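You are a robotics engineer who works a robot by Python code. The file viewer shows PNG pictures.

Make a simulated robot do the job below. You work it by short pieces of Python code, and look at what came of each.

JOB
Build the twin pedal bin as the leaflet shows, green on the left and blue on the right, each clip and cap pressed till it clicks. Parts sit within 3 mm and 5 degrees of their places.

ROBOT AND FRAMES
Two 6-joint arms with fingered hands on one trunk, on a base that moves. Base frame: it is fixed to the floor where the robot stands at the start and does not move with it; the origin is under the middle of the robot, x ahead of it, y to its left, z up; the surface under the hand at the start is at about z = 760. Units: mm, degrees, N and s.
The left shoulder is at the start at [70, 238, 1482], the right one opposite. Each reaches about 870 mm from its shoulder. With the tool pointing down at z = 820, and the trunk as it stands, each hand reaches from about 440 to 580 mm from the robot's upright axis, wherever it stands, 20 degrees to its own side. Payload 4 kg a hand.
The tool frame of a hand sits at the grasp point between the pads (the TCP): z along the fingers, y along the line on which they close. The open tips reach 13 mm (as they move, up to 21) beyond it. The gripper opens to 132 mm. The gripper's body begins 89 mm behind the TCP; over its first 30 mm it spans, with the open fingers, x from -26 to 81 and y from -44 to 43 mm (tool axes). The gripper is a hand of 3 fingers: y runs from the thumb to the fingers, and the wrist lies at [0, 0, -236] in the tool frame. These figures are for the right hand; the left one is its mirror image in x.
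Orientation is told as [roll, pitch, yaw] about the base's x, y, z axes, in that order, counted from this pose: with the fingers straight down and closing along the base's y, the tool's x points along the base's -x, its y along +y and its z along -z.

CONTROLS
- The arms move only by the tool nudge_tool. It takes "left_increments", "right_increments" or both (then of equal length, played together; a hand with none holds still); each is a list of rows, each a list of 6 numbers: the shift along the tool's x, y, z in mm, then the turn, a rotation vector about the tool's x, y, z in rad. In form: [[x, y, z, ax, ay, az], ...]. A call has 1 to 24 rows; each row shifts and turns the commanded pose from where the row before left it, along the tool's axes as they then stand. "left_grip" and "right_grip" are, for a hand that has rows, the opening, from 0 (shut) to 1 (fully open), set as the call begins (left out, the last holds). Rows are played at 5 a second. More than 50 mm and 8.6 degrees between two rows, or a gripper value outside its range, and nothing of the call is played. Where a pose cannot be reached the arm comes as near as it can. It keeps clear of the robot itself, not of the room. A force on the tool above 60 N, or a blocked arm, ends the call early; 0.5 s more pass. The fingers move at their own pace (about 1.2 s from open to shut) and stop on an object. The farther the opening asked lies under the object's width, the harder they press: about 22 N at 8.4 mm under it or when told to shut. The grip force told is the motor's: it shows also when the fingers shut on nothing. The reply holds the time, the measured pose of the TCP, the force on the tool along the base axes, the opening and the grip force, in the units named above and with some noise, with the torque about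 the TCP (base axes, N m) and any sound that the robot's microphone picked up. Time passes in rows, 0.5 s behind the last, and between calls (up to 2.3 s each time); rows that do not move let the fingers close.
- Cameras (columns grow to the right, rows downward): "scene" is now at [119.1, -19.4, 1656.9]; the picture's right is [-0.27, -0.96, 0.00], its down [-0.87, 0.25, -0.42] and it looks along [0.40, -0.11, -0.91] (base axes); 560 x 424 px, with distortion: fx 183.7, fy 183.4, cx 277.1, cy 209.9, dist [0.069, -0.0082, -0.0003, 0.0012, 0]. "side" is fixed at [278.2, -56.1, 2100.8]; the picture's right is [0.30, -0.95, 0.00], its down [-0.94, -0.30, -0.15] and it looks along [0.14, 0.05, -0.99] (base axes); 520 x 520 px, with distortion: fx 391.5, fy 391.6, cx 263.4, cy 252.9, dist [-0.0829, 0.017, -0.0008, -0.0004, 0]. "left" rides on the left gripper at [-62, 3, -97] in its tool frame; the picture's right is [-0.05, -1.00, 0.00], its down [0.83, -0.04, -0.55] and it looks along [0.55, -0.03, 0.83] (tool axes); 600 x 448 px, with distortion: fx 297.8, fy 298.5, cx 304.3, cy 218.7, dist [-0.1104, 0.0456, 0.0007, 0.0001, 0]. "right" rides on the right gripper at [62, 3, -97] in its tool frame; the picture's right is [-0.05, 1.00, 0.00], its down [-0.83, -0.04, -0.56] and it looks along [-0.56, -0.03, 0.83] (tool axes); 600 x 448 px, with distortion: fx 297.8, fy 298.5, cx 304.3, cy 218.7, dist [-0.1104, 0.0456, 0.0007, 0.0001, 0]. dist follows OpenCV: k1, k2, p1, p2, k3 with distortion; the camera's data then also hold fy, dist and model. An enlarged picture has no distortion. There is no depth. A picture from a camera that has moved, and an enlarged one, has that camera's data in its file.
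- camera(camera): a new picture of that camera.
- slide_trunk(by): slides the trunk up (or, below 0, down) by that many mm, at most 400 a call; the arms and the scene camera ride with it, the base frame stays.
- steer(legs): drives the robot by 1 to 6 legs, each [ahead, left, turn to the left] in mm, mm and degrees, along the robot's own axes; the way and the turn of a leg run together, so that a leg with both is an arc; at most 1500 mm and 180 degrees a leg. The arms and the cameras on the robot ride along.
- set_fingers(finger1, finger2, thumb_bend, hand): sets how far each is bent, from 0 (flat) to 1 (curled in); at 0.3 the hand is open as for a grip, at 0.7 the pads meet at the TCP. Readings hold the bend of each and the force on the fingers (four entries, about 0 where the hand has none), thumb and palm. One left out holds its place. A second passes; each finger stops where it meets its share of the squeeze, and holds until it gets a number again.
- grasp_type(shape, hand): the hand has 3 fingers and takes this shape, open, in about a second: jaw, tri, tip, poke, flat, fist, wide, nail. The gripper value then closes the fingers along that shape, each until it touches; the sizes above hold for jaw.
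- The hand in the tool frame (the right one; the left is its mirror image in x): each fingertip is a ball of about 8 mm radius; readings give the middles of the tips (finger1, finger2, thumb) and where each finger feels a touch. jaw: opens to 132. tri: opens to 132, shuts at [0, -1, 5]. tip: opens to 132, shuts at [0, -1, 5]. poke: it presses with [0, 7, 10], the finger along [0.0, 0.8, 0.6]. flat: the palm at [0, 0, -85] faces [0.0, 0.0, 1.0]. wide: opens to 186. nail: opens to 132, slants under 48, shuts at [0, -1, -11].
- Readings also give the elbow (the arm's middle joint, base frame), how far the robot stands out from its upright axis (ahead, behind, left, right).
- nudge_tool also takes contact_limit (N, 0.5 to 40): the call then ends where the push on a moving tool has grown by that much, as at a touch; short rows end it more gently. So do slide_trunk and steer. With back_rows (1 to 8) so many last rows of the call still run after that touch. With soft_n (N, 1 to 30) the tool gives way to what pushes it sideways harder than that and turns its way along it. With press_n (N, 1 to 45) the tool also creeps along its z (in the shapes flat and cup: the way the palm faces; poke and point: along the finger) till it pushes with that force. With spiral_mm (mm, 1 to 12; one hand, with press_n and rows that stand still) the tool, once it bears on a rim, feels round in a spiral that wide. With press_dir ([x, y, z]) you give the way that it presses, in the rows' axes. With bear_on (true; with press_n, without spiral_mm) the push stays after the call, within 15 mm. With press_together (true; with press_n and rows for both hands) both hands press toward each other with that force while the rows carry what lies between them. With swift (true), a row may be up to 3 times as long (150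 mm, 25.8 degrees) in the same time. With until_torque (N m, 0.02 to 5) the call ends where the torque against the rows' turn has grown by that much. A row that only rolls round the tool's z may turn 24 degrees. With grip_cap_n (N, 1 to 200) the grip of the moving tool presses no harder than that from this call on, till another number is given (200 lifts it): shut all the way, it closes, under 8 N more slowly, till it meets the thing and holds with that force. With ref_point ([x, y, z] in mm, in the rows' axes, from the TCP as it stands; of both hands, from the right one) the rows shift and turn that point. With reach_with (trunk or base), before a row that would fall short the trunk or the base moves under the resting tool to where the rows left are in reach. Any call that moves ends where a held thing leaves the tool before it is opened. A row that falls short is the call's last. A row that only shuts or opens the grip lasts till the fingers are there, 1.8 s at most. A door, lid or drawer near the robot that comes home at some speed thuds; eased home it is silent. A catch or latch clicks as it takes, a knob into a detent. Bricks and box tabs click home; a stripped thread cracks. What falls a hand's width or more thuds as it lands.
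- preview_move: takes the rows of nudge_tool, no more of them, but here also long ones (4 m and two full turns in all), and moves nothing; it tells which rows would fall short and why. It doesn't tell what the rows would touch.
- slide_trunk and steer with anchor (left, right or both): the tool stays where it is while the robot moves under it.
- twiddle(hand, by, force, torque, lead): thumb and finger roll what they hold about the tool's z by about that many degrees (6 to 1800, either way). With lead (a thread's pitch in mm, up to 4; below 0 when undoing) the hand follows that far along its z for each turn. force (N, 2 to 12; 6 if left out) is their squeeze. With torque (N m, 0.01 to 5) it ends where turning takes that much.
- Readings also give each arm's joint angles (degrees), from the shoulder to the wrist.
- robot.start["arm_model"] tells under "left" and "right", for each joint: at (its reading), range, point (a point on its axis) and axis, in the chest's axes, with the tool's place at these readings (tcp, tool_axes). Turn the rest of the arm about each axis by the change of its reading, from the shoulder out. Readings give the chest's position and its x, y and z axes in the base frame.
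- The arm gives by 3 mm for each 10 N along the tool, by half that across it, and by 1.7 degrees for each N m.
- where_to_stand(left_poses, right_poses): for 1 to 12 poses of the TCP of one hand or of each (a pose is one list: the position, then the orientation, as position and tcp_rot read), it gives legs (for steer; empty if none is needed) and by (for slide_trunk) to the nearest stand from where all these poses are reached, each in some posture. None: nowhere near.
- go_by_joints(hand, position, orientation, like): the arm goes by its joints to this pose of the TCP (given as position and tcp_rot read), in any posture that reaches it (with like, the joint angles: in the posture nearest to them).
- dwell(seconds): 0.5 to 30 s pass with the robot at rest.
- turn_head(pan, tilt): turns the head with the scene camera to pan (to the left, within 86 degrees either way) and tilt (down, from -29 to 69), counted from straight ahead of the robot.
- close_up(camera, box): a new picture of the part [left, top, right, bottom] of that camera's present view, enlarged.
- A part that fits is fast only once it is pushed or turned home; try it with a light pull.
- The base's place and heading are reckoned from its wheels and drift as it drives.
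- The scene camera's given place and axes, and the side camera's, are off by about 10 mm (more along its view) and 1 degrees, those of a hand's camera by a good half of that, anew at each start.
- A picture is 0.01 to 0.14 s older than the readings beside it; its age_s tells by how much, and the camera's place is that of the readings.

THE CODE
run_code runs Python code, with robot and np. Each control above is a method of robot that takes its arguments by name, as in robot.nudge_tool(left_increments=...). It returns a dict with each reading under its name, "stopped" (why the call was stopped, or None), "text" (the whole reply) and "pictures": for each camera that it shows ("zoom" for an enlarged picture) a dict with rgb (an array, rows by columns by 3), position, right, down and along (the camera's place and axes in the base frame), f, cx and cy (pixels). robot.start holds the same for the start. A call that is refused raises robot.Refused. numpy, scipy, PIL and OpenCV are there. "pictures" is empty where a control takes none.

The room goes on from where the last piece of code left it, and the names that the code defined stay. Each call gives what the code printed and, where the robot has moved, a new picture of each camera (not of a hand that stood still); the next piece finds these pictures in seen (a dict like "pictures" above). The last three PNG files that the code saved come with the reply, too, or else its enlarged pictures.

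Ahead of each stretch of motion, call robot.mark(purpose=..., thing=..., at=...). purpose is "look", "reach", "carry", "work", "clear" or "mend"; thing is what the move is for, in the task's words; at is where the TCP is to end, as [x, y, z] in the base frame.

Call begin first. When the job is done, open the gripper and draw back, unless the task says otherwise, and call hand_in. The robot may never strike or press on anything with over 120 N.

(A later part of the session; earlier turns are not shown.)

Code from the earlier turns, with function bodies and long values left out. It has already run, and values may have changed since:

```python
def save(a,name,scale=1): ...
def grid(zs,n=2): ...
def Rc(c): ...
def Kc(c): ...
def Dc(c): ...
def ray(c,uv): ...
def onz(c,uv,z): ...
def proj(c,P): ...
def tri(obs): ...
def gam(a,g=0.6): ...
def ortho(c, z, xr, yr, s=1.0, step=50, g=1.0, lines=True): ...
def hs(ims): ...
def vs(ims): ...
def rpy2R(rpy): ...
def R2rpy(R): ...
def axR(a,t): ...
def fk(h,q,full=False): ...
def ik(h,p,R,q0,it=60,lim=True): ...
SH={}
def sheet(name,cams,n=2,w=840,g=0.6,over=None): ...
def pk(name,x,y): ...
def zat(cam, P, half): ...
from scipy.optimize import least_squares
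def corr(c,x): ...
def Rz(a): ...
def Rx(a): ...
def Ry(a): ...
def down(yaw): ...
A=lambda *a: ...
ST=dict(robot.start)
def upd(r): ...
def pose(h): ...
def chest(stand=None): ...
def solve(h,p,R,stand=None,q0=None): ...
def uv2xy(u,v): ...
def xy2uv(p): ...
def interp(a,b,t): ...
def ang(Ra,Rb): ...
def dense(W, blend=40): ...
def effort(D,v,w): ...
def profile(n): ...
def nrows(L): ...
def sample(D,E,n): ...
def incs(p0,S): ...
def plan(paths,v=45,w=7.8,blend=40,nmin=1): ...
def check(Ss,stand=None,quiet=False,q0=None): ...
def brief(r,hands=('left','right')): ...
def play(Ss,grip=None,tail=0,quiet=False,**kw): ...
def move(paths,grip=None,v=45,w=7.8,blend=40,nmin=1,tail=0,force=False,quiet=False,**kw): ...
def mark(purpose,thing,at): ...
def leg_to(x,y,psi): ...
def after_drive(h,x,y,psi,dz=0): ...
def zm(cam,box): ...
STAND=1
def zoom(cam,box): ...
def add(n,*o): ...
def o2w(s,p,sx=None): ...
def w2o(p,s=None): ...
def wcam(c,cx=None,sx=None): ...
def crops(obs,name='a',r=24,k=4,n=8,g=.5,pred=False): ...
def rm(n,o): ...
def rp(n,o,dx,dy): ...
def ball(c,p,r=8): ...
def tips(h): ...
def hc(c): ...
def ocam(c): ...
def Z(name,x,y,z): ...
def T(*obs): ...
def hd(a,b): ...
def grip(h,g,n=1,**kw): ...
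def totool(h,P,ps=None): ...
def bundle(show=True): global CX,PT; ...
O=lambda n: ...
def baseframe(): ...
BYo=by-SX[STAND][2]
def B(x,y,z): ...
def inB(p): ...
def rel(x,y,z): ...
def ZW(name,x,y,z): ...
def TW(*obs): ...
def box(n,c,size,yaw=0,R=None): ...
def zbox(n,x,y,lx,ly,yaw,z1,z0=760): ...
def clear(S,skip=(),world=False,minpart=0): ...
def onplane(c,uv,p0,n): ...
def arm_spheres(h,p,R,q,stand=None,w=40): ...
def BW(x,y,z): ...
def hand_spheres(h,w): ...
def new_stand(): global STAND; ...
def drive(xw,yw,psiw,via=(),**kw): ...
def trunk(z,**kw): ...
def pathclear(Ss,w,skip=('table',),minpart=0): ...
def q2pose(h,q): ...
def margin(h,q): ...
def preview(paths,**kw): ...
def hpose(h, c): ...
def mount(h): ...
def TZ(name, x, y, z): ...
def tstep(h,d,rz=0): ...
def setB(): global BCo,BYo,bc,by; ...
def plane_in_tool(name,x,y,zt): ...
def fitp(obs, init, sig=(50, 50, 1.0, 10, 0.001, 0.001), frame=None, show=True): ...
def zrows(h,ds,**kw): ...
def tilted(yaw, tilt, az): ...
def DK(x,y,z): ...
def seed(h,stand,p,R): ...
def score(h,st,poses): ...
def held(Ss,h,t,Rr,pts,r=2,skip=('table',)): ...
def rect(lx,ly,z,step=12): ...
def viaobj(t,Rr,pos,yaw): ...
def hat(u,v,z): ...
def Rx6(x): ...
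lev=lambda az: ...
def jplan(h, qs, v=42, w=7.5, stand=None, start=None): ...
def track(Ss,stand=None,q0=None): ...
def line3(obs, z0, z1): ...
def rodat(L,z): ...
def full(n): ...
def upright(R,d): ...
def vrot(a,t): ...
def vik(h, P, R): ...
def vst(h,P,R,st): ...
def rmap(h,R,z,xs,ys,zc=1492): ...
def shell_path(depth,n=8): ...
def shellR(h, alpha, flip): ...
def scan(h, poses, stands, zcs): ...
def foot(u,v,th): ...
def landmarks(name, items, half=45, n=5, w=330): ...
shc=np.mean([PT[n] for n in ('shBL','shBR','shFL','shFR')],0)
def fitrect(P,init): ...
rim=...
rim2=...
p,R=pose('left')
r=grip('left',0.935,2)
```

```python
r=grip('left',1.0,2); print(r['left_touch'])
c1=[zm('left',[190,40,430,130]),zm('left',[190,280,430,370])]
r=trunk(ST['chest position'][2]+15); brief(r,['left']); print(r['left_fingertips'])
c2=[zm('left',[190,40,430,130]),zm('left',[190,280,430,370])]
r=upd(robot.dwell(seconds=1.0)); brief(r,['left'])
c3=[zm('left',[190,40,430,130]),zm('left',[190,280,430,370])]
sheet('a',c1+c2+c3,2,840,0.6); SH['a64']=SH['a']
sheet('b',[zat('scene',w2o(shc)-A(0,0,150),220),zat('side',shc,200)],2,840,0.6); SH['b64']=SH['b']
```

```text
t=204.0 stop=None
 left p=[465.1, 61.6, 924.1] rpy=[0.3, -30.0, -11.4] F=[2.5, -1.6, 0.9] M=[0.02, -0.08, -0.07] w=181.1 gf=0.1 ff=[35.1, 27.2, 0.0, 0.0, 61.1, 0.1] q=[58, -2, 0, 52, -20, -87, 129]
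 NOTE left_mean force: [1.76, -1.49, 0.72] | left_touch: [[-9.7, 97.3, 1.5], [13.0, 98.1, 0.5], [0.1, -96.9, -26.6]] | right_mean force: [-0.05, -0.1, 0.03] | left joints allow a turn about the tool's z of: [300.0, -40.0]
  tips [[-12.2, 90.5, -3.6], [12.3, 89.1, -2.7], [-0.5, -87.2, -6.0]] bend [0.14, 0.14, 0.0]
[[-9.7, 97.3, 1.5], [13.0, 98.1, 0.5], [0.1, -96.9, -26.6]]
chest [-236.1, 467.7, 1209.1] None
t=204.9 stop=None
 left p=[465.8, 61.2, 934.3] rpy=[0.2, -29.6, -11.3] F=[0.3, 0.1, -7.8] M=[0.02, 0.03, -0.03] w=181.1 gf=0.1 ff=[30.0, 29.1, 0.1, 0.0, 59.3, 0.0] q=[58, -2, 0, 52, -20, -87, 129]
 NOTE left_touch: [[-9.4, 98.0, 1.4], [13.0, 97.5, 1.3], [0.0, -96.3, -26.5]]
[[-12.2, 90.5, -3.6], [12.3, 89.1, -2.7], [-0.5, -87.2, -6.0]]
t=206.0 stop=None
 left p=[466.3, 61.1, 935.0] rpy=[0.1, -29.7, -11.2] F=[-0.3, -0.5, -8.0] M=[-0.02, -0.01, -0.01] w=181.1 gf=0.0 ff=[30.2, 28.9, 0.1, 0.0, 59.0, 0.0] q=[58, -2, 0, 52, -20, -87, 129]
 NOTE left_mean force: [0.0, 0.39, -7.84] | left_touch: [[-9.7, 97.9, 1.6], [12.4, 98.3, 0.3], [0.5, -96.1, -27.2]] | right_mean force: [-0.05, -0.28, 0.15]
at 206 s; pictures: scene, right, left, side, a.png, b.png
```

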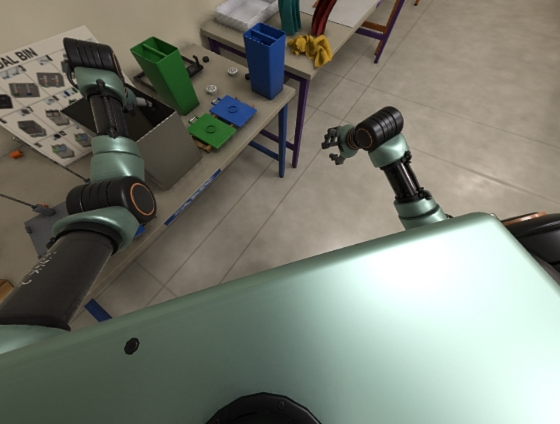

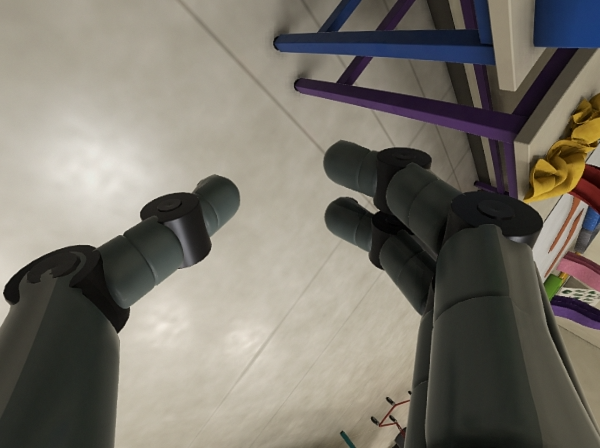

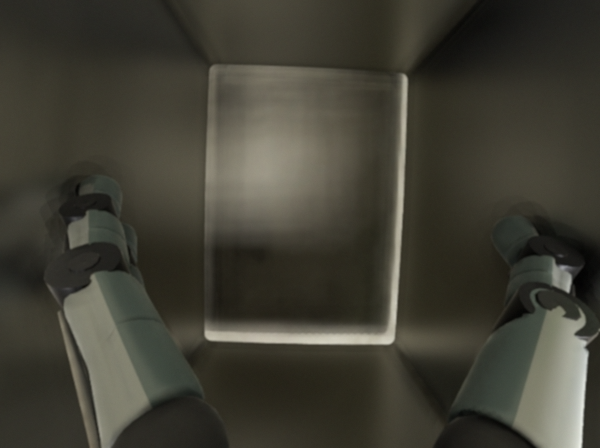

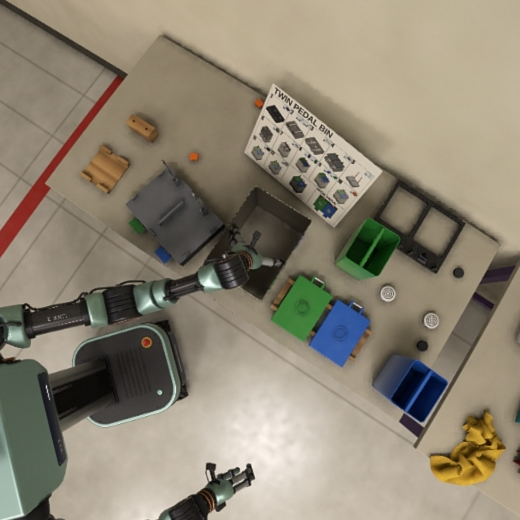

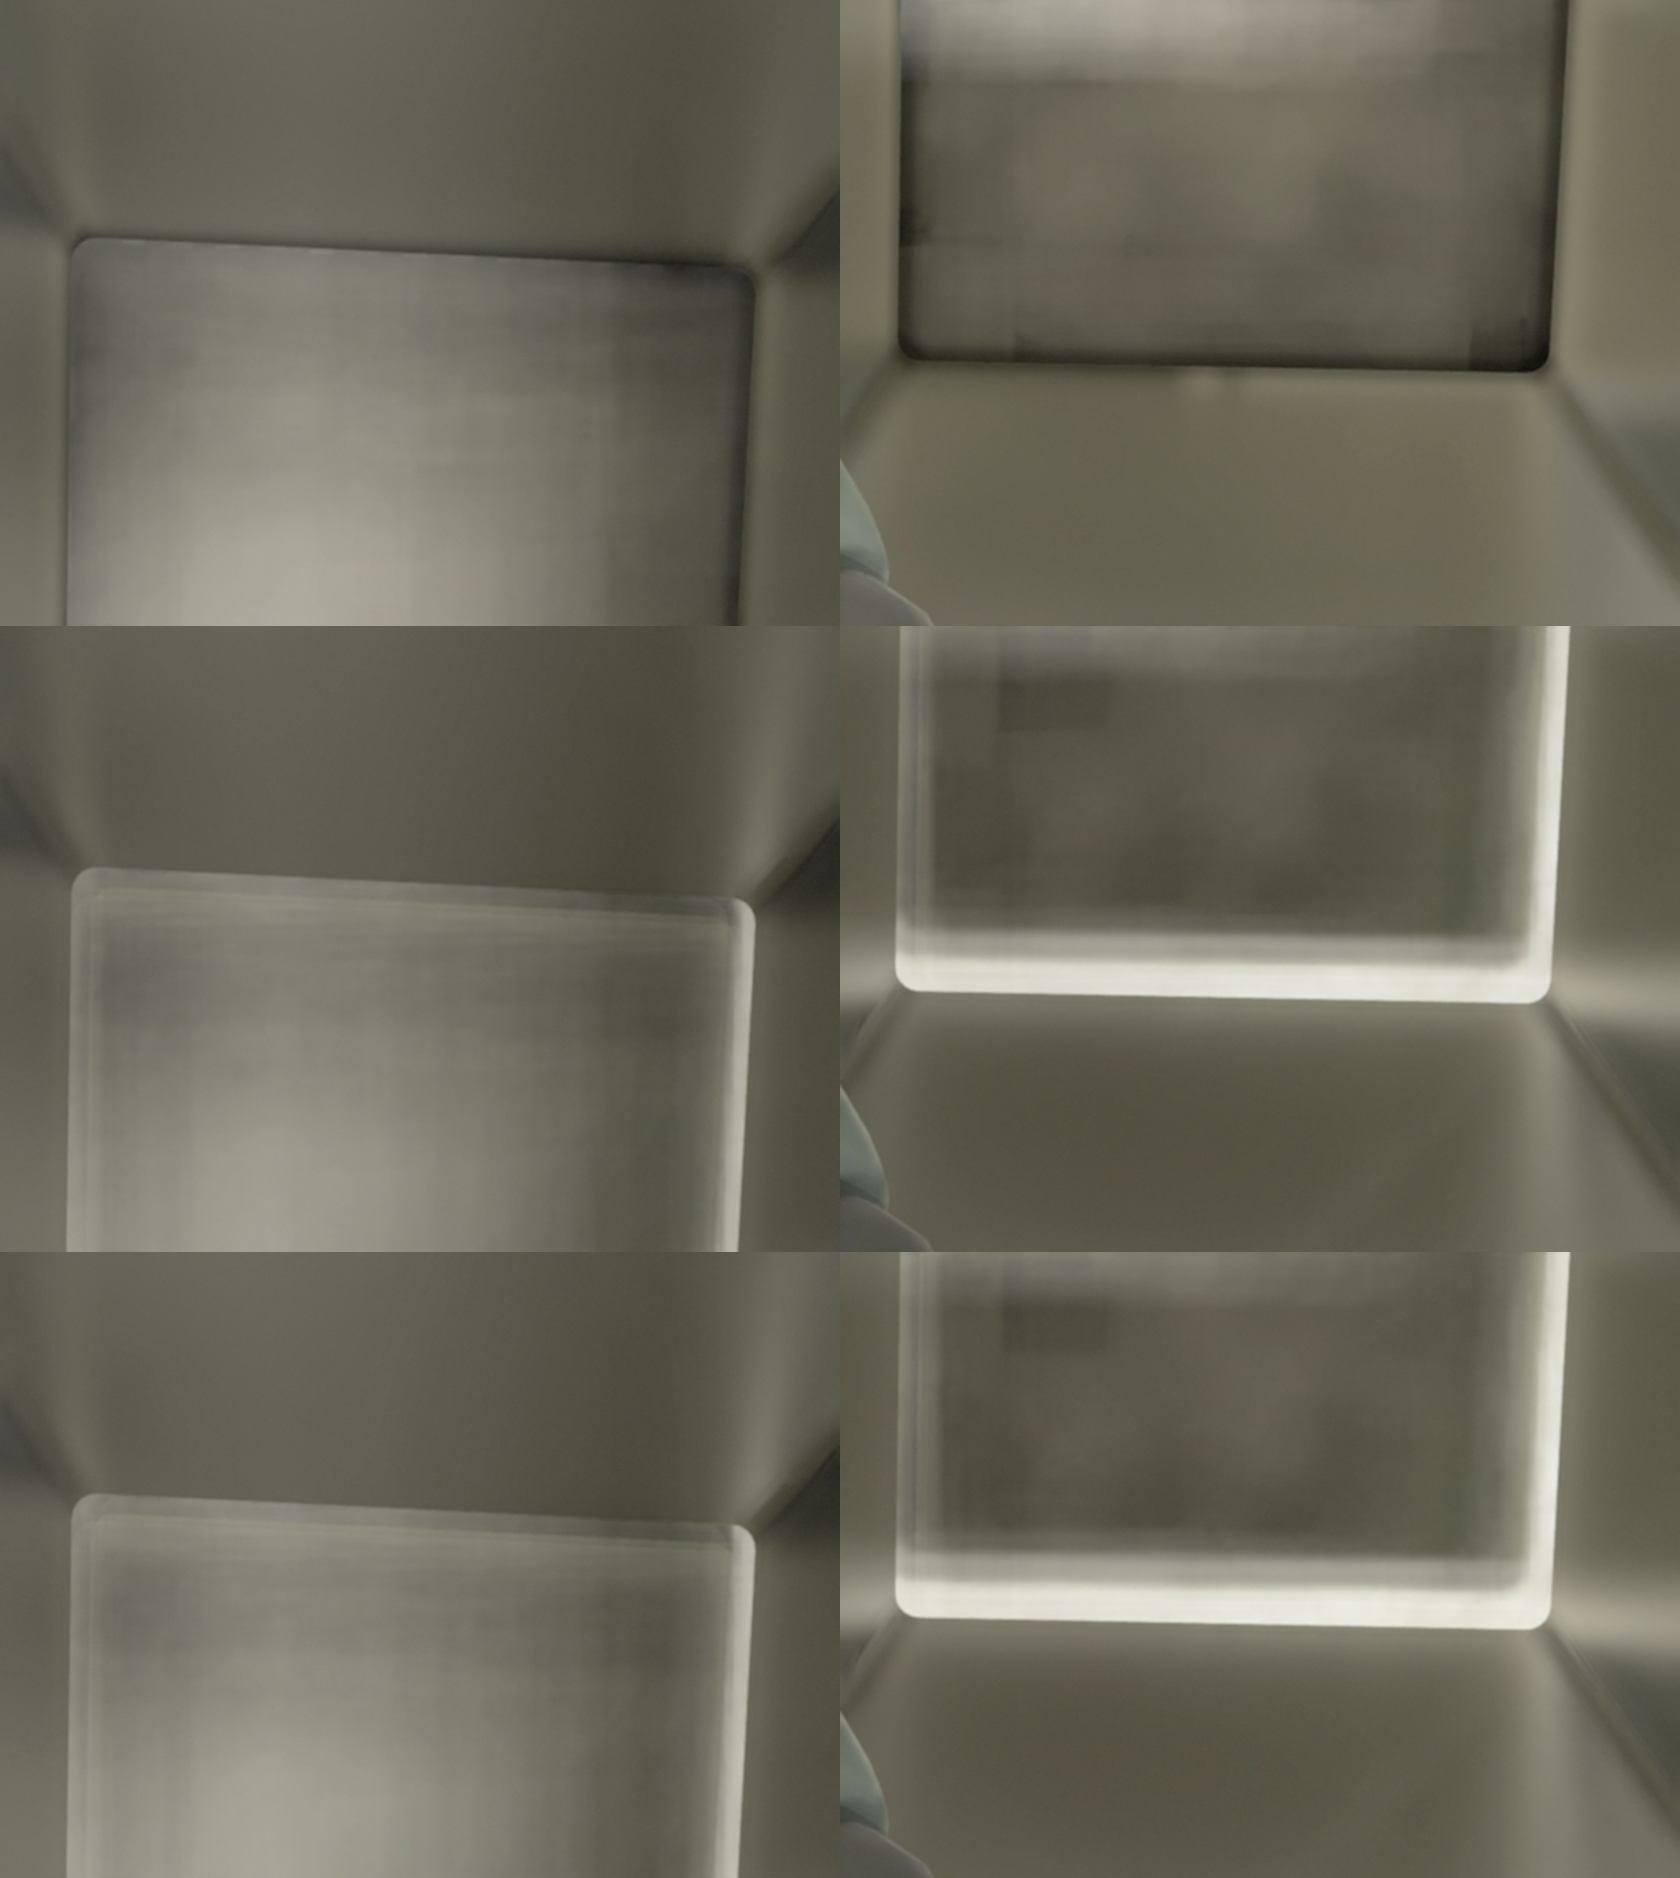

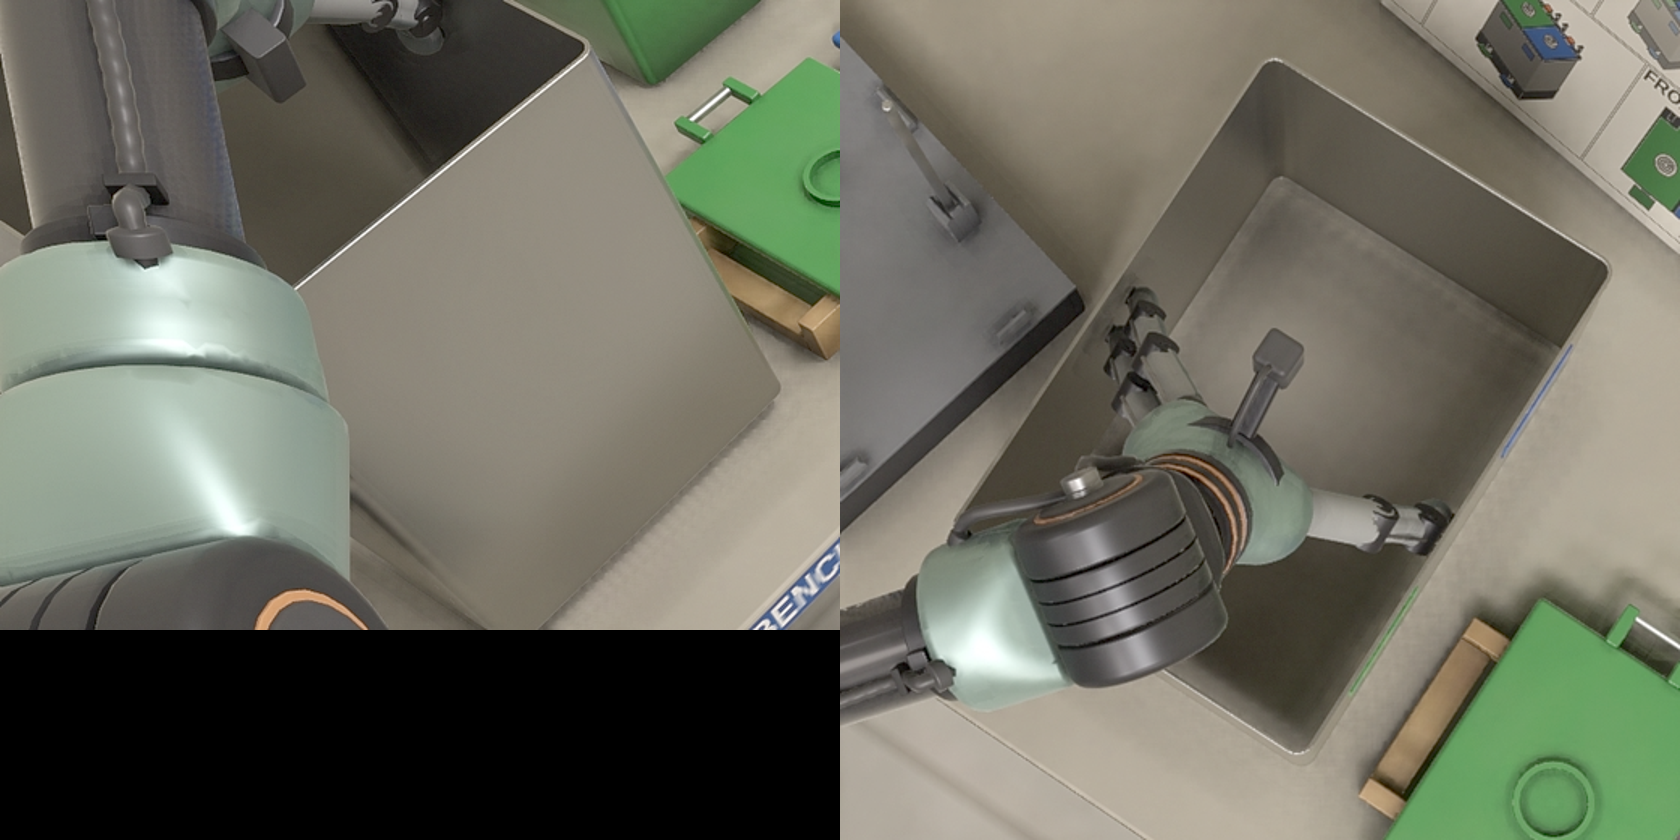

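```python
r=grip('left',0.972,2); print(r['left_touch'])
c4=[zm('left',[190,40,430,130]),zm('left',[190,280,430,370])]
sheet('a',c3+c4,2,600,0.6)
```

```text
t=207.1 stop=None
 left p=[466.3, 61.0, 935.0] rpy=[0.0, -29.7, -11.2] F=[-0.3, 0.6, -7.0] M=[-0.02, -0.03, 0.01] w=179.9 gf=0.1 ff=[25.1, 22.6, 0.1, 0.0, 47.6, 0.0] q=[58, -2, 0, 52, -20, -87, 129]
 NOTE left_mean force: [-0.05, 0.14, -7.99] | left_touch: [[-10.1, 99.1, 0.9], [13.3, 99.2, 0.7], [0.5, -95.5, -6.3]] | right_mean force: [0.06, -0.23, -0.13] | left joints allow a turn about the tool's z of: [300.0, -40.0]
  tips [[-12.0, 91.1, -4.0], [11.3, 91.6, -2.9], [-0.2, -85.6, -4.8]] bend [0.13, 0.13, 0.0]
[[-10.1, 99.1, 0.9], [13.3, 99.2, 0.7], [0.5, -95.5, -6.3]]
at 207 s; pictures: scene, side, a.png
```

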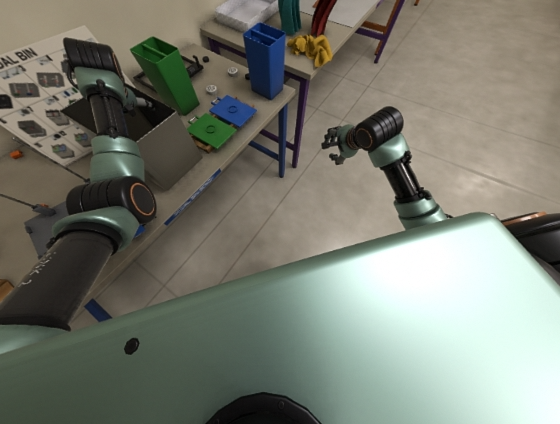

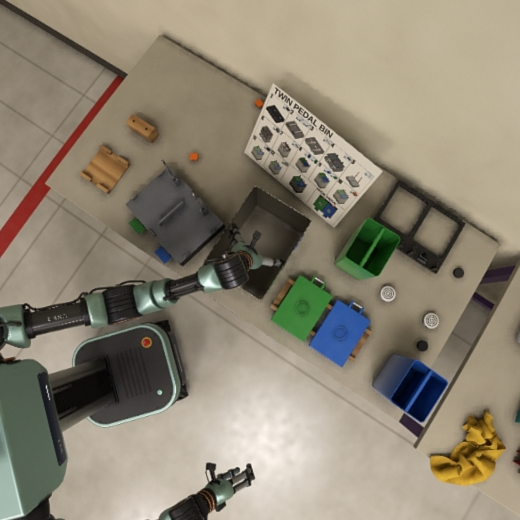

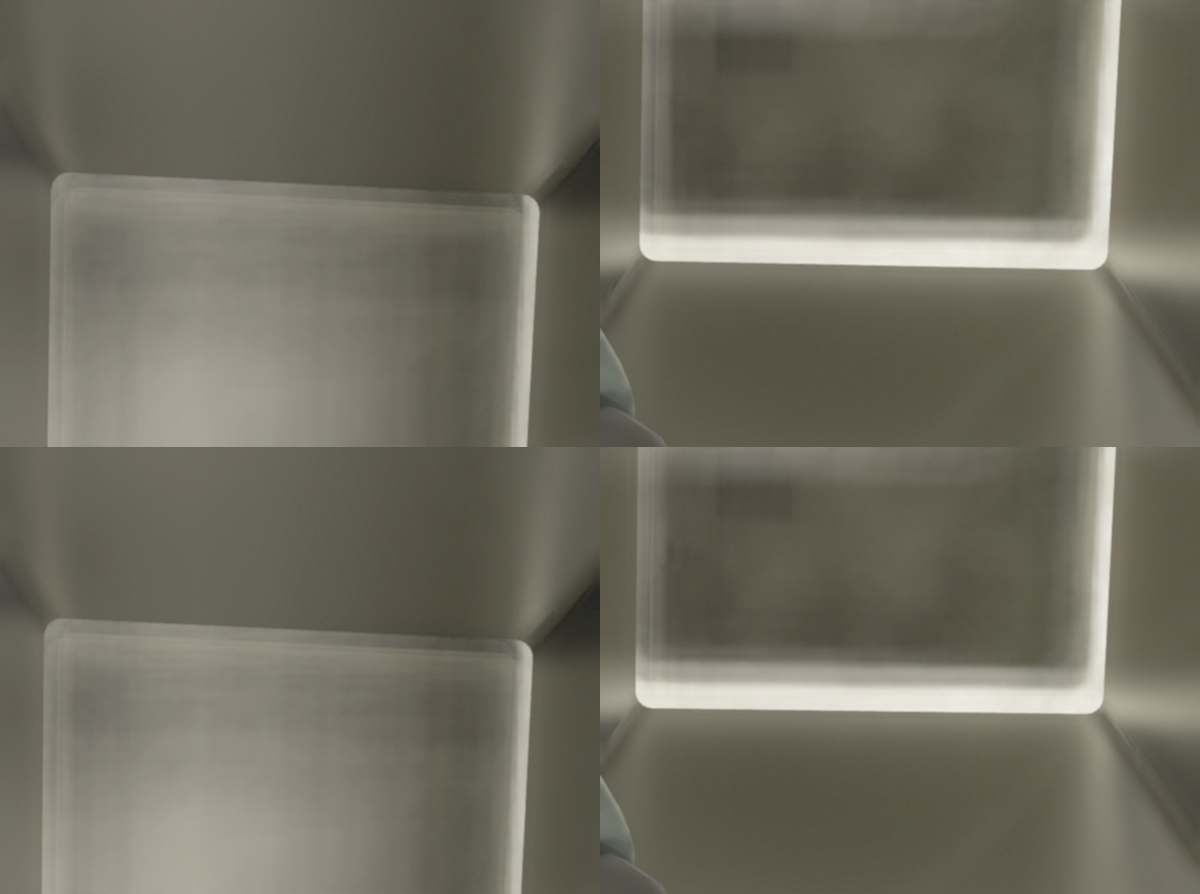

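```python
p,R=pose('left'); mark('carry','shell',p+A(0,0,283))
r=trunk(1492); brief(r,['left']); print(r['left_fingertips'])
p,R=pose('left')
sheet('a',[zm('left',[150,40,460,370]),zat('scene',p-A(0,0,120),330)],2,840,0.6); SH['a65']=SH['a']
```

```text
chest [-234.7, 465.2, 1490.8] None
t=211.1 stop=None
 left p=[465.7, 60.8, 1218.8] rpy=[0.1, -29.7, -11.3] F=[0.0, 0.6, -8.0] M=[0.02, -0.02, -0.01] w=155.8 gf=0.0 ff=[18.3, 19.0, 0.0, 0.1, 37.4, 0.0] q=[58, -2, 0, 52, -20, -87, 129]
 NOTE left_touch: [[-10.2, 95.0, 3.0], [13.4, 94.7, 3.7], [0.3, -98.2, -9.1]]
[[-11.8, 86.7, -0.2], [12.3, 87.0, 0.1], [0.6, -89.4, -7.8]]
at 211 s; pictures: scene, right, left, side, a.png
```

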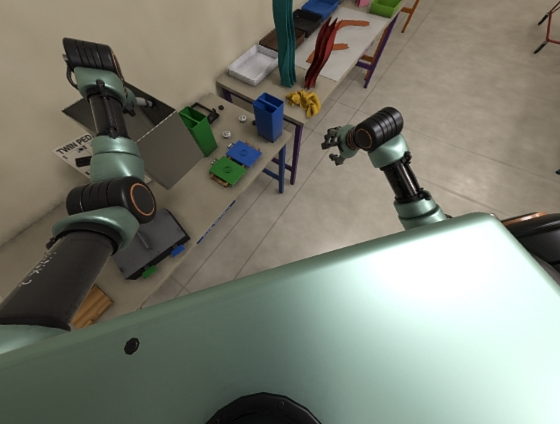

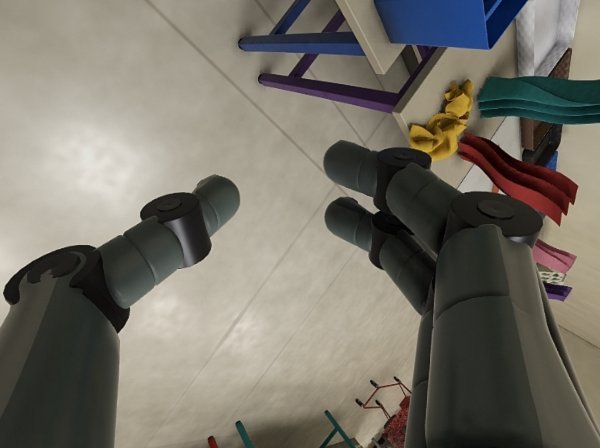

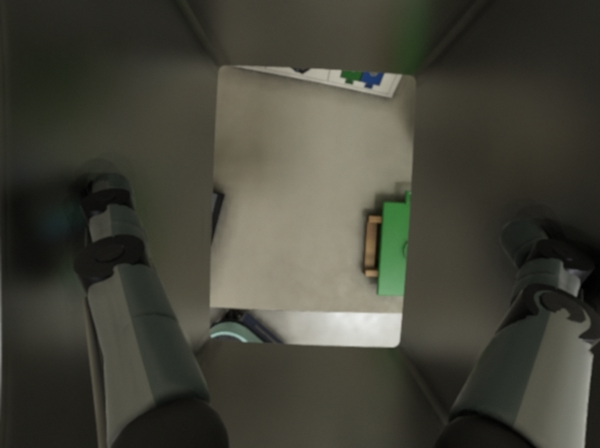

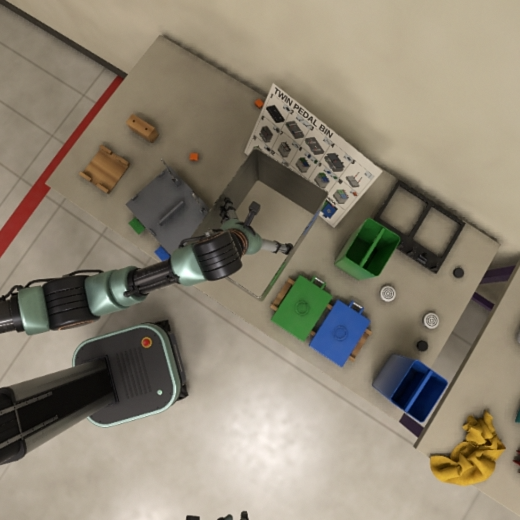

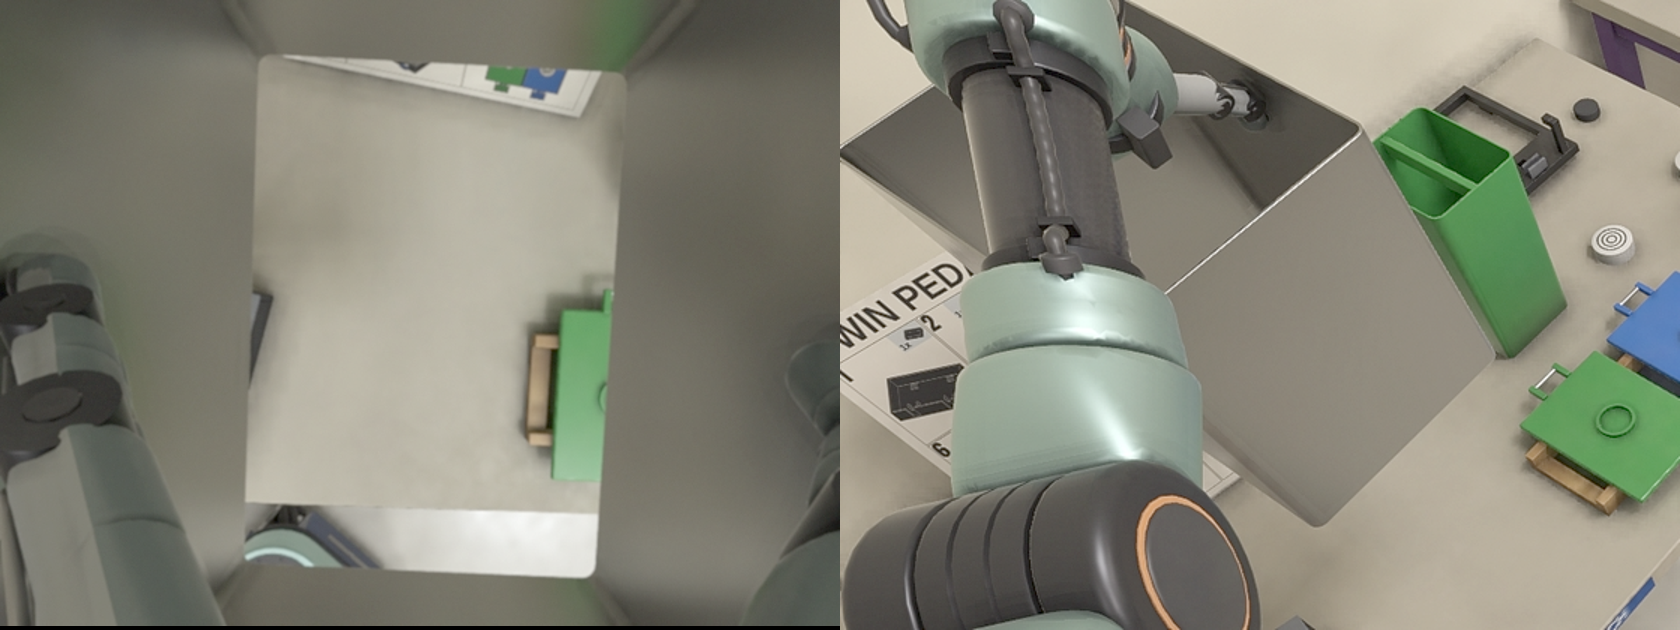

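```python
print(ST['left_bend'])
r=grip('left',1.0,1); print(r['left_touch'])
p,R=pose('left')
sheet('a',[zm('left',[150,40,460,370]),zat('scene',p-A(0,0,120),330),full('left'),zat('side',o2w(STAND,p-A(0,0,60)),230)],2,840,0.6); SH['a66']=SH['a']
```

```text
[0.17, 0.17, 0.0]
t=219.1 stop=None
 left p=[464.5, 61.6, 1217.8] rpy=[0.2, -29.7, -11.3] F=[-0.1, 0.2, -8.3] M=[0.07, 0.0, 0.0] w=156.2 gf=0.1 ff=[19.5, 20.4, 0.0, 0.0, 40.2, 0.0] q=[58, -2, 0, 52, -20, -87, 129]
 NOTE left_mean force: [-0.08, 0.02, -7.79] | left_touch: [[-9.7, 92.4, 5.4], [13.3, 92.5, 6.2], [0.4, -101.2, -12.1]] | right_mean force: [0.02, 0.03, 0.08] | left joints allow a turn about the tool's z of: [300.0, -40.0]
  tips [[-12.1, 82.9, 2.3], [11.5, 82.5, 2.7], [-0.5, -92.7, -10.7]] bend [0.2, 0.2, 0.0]
[[-9.7, 92.4, 5.4], [13.3, 92.5, 6.2], [0.4, -101.2, -12.1]]
at 219 s; pictures: scene, side, a.png
```

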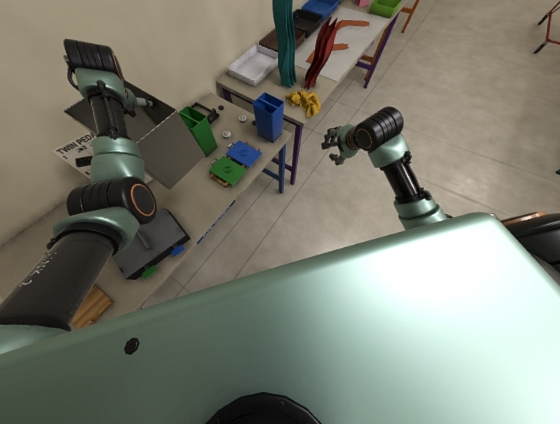

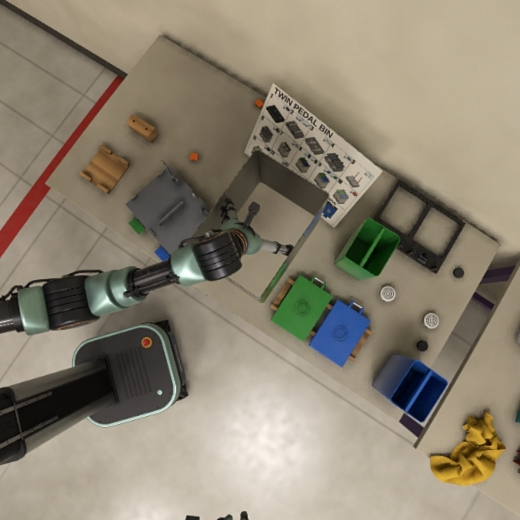

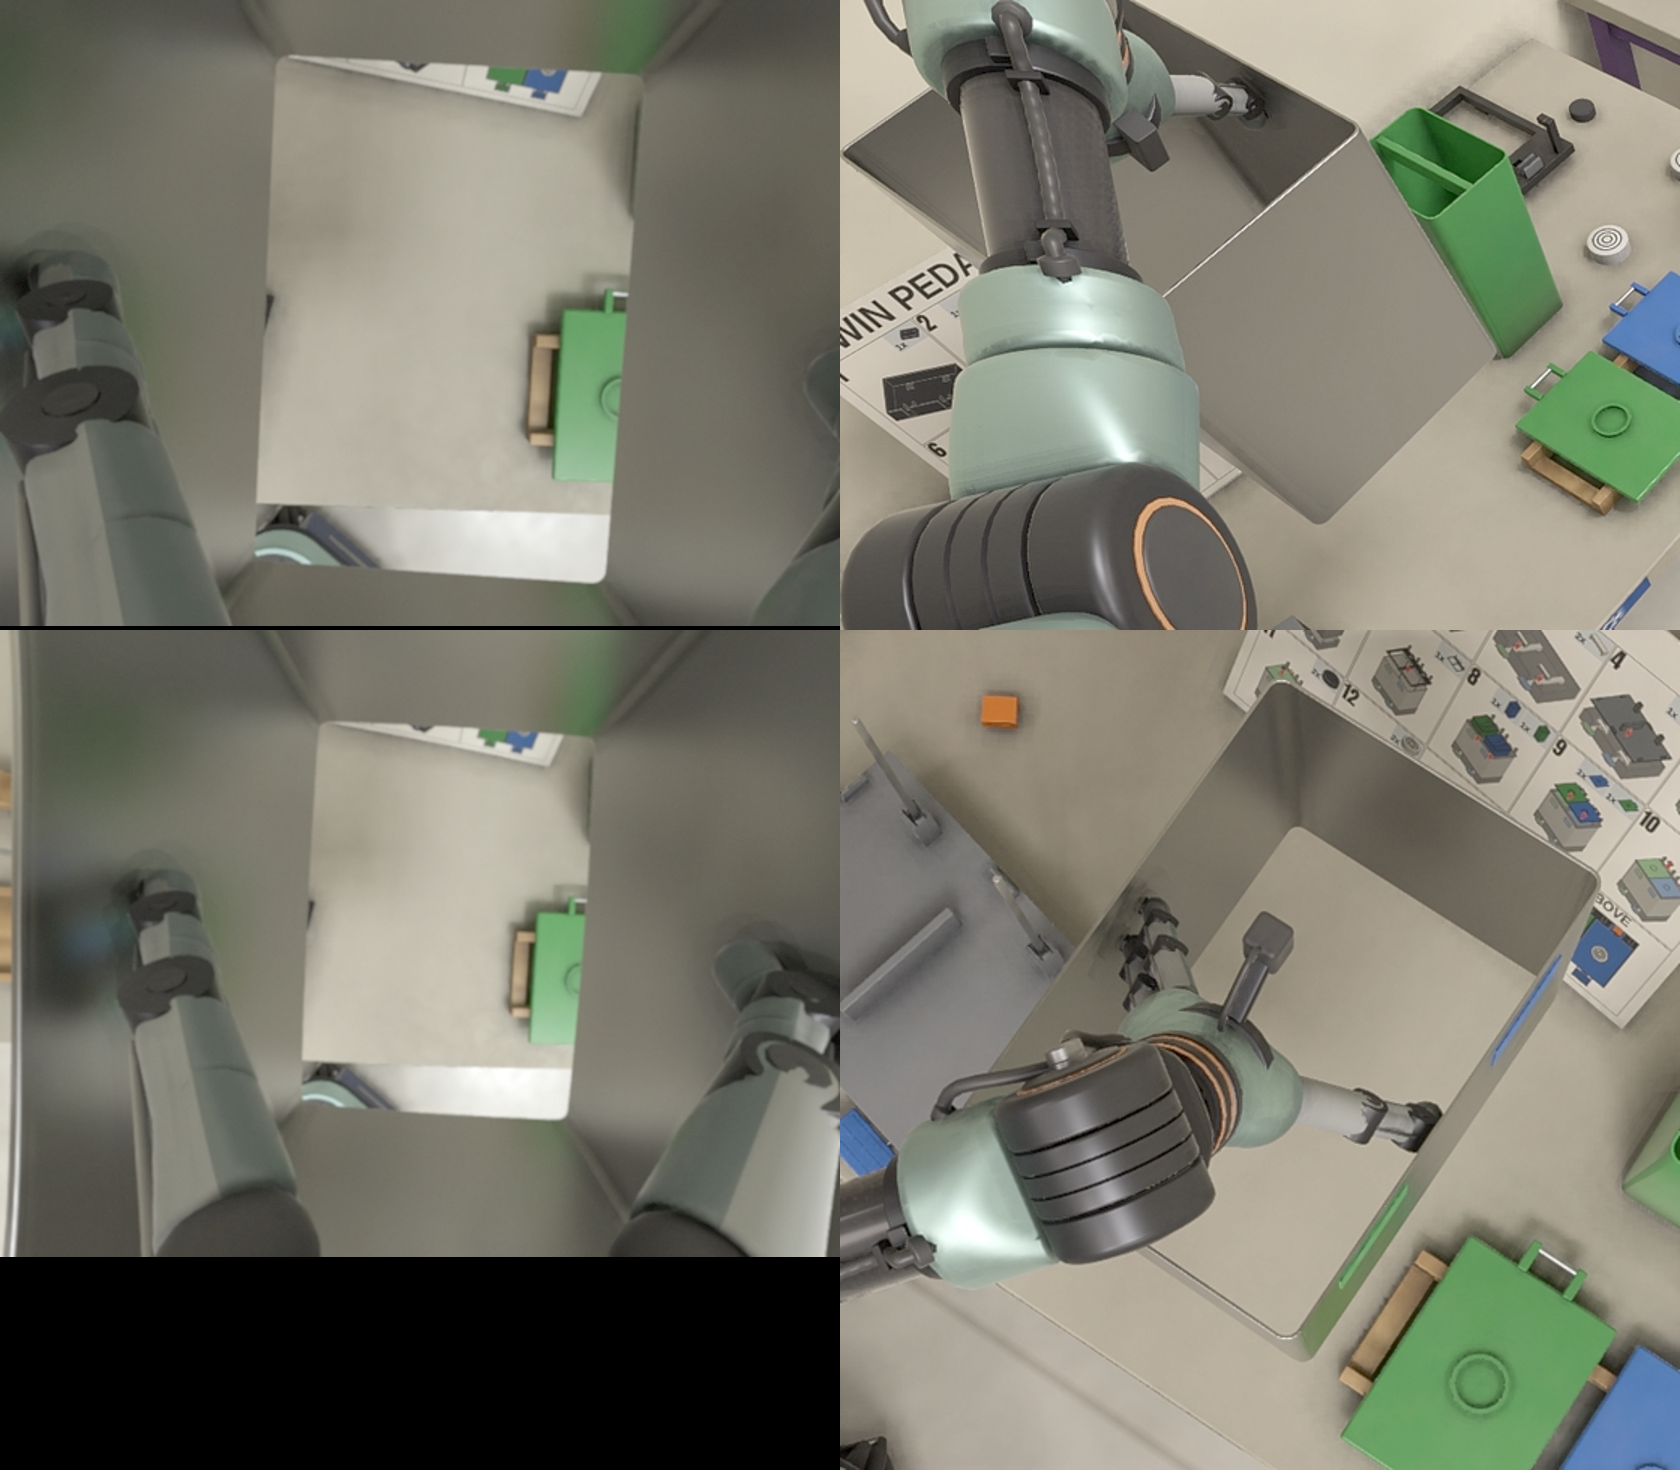

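```python
def fitl(obs,init,sig=(50,50,50,20,20,20),pts=(),show=True):
    # obs: (a,b,(sheet,x,y)): the pixel lies on the model line a-b; pts: (m,(sheet,x,y)); pose x,y,z,yaw,pitch,roll (odometry)
    Ls=[]
    for a,b,o in obs:
        c,uv=pk(*o); c=ocam(c); Ls.append((np.array(a,float),np.array(b,float),c['position'],ray(c,uv)))
    Ps=[]
    for m,o in pts:
        c,uv=pk(*o); c=ocam(c); d=ray(c,uv); e1=np.cross(d,A(0,1,0.01)); e1/=np.linalg.norm(e1); Ps.append((np.array(m,float),c['position'],e1,np.cross(d,e1)))
    x0=np.array(init,float)
    def res(x):
        R=Rx6(x); r=[]
        for a,b,o,d in Ls:
            n=np.cross(R@(b-a),d); r.append((x[:3]+R@a-o)@n/np.linalg.norm(n))
        for m,o,e1,e2 in Ps: v=x[:3]+R@m-o; r+=[v@e1,v@e2]
        return np.r_[np.array(r)/0.5,(x-x0)/sig]
    s=least_squares(res,x0,loss='soft_l1',f_scale=2)
    sd=np.sqrt(np.diag(np.linalg.pinv(s.jac.T@s.jac)))
    if show: print('fit',s.x,'+-',np.round(sd,2),'\n res',np.round(s.fun[:-6]*0.5,1).tolist())
    return s.x
def shedge(side,z,off=0):
    hx,hy=97+off,137+off
    return {'back':((hx,-hy,z),(hx,hy,z)),'front':((-hx,-hy,z),(-hx,hy,z)),'right':((-hx,-hy,z),(hx,-hy,z)),'left':((-hx,hy,z),(hx,hy,z))}[side]
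def E(name,spec): return [(*e,(name,x,y)) for e,ps in spec for x,y in ps]
ob=E('a66',[(shedge('back',0),[(275,90),(265,330),(256,540),(1285,840),(1200,965)]),(shedge('front',0),[(642,100),(624,330),(607,560)]),(shedge('right',0),[(300,56),(620,72),(1315,833),(1530,970)]),(shedge('left',0),[(270,563),(590,582)]),
 (shedge('right',210,1),[(1305,690),(1580,862)]),(shedge('back',210,1),[(1262,700),(1140,875),(890,113)]),(shedge('front',210,1),[(1590,900),(1310,1315),(1340,110),(1200,36)]),(shedge('left',210,1),[(1270,1330),(1150,1253),(1340,143),(1180,284)])])
xs_=fitl(ob,[466,58,1054,79,0,0])
def shell_wire(x,z=(0,210)):
    R=Rx6(x); return [([o2w(STAND,x[:3]+R@A(a*98,b*138,zz)) for a,b in ((1,1),(1,-1),(-1,-1),(-1,1),(1,1))]) for zz in z]
p,R=pose('left'); SHt=R.T@(xs_[:3]-p); SHR=R.T@Rx6(xs_); print(SHt,np.round(SHR,3))
```

```text
fit [ 462.07   49.78 1056.07   77.7     2.11    0.47] +- [0.24 0.22 0.41 0.09 0.11 0.09] 
 res [0.2, 0.3, 0.4, -1.1, -2.7, 1.1, 0.8, -0.2, -0.6, 0.4, 0.9, 1.0, -0.9, -0.6, 0.6, 0.7, -0.3, -1.6, -36.7, 1.3, 1.2, -0.6, 1.0, 0.2, -1.8, 0.3, -2.7]
[ 80.18 -12.56 140.41] [[ 0.    0.86 -0.5 ]
 [ 1.    0.02  0.04]
 [ 0.04 -0.5  -0.86]]
at 219 s; pictures: none, as the robot has not moved
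```

```python
def viashell(pos,yaw,t,Rr):
    R=Rz(yaw)@Rr.T; return np.array(pos)-R@t,R
s0=xs_[:3]; s1=B(0,0,1066); y0_,y1_=xs_[3],BYo
W=[]
for k,ky,z in ((0.10,0.12,1066),(0.3,0.36,1070),(0.6,0.68,1070),(0.85,0.93,1068),(1,1,1066)):
    pos=s0+(s1-s0)*k; pos[2]=z; W.append(viashell(pos,y0_+(y1_-y0_)*ky,SHt,SHR))
Ss=preview({'left':W},v=32,w=6.5,blend=60); track(Ss); pathclear(Ss,170,skip=('table','shell'))
held(Ss,'left',SHt,SHR,rect(198,278,0,8)+rect(198,278,210),1,skip=('table','shell'))
for h_,S in Ss.items():
    q=np.array(ST['left_joint angles']); m=999
    for p_,R_ in S:
        q,e=solve('left',p_,R_,None,q); A_=arm_spheres('left',p_,R_,q,None,170); A_=A_[A_[:,4]>=3]
        P=(p_+R_@SHt)+np.array(rect(198,278,210))@(R_@SHR).T; m=min(m,(np.linalg.norm(P[:,None]-A_[None,:,:3],axis=2)-A_[:,3]).min())
    print('arm to rim',m)
```

```text
left rows 18 margins [19, 19, 21, 22, 21, 20, 20, 20, 20, 21, 22, 23, 23, 23, 21, 20, 17, 16] dq 9 q [ 24.  60.   0.  76.  84. -95.  21.]
every row is in reach
left joints
 [[ 57.  53.  50.  47.  44.  42.  40.  38.  36.  34.  32.  31.  30.  29.  28.  27.  25.  24.]
 [ -1.   0.   3.   6.  10.  14.  19.  23.  28.  33.  38.  42.  46.  49.  52.  56.  59.  60.]
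 [ 55.  62.  69.  75.  79.  83.  86.  88.  89.  89.  88.  87.  86.  83.  81.  78.  77.  76.]
 [-19. -16. -12.  -6.   1.   8.  16.  24.  33.  41.  48.  56.  62.  68.  73.  79.  83.  84.]
 [-87. -89. -91. -93. -94. -95. -95. -95. -95. -94. -93. -92. -92. -92. -94. -95. -95. -95.]
 [125. 118. 111. 104.  98.  92.  87.  83.  78.  72.  66.  59.  52.  44.  36.  27.  23.  21.]]
left clearance [('rodR', (176, 0, 7)), ('rodL', (176, 0, 17)), ('gb', (287, 0, 0)), ('gL', (344, 0, 17))]
held clearance [('rodL', (22, 12)), ('rodR', (23, 6)), ('gb', (143, 0)), ('gL', (193, 17)), ('gR', (197, 6))]
arm to rim 83.57469093617956
at 221 s; pictures: scene, side
```

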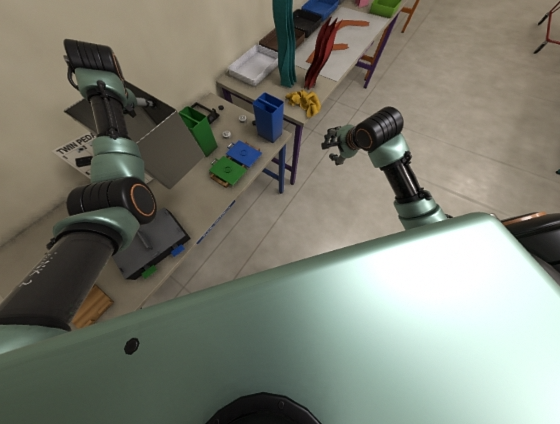

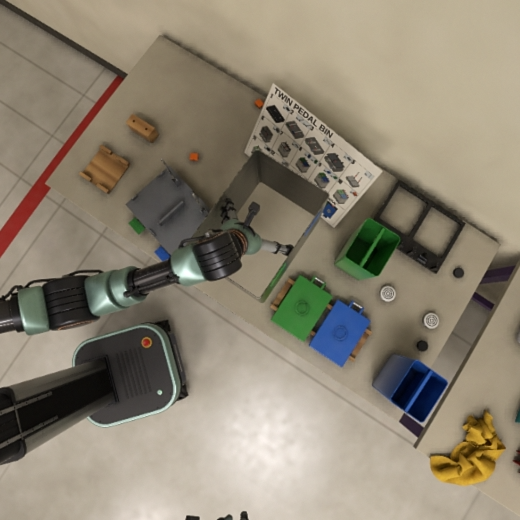

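```python
mark('carry','shell',W[-1][0])
r=play(Ss); print(r['left_fingertips'],r['chest position'])
p,R=pose('left'); print('shell',p+R@SHt,B(0,0,0))
sheet('a',[zm('left',[170,40,470,370]),zat('scene',p-A(0,0,170),330),full('left'),zat('side',o2w(STAND,p-A(0,0,160)),260)],2,840,0.6); SH['a67']=SH['a']
```

```text
t=225.4 stop=None
 left p=[482.2, 371.7, 1226.7] rpy=[3.2, -30.6, -115.3] F=[0.9, -0.3, -7.4] M=[-0.02, -0.04, 0.0] w=156.2 gf=0.0 ff=[19.4, 20.0, 0.0, 0.0, 39.4, 0.1] q=[23, 61, 0, 77, 86, -94, 20]
 NOTE left_touch: [[-10.6, 92.6, 5.5], [12.6, 91.2, 6.1], [-1.1, -101.8, -11.9]] | left joints allow a turn about the tool's z of: [190.0, -150.0]
[[-12.1, 82.5, 2.7], [11.5, 82.5, 2.7], [-0.5, -92.7, -10.7]] [-235.4, 469.8, 1492.2]
shell [ 476.8   371.27 1064.61] [474.27 373.62   0.  ]
at 226 s; pictures: scene, left, side, a.png
```

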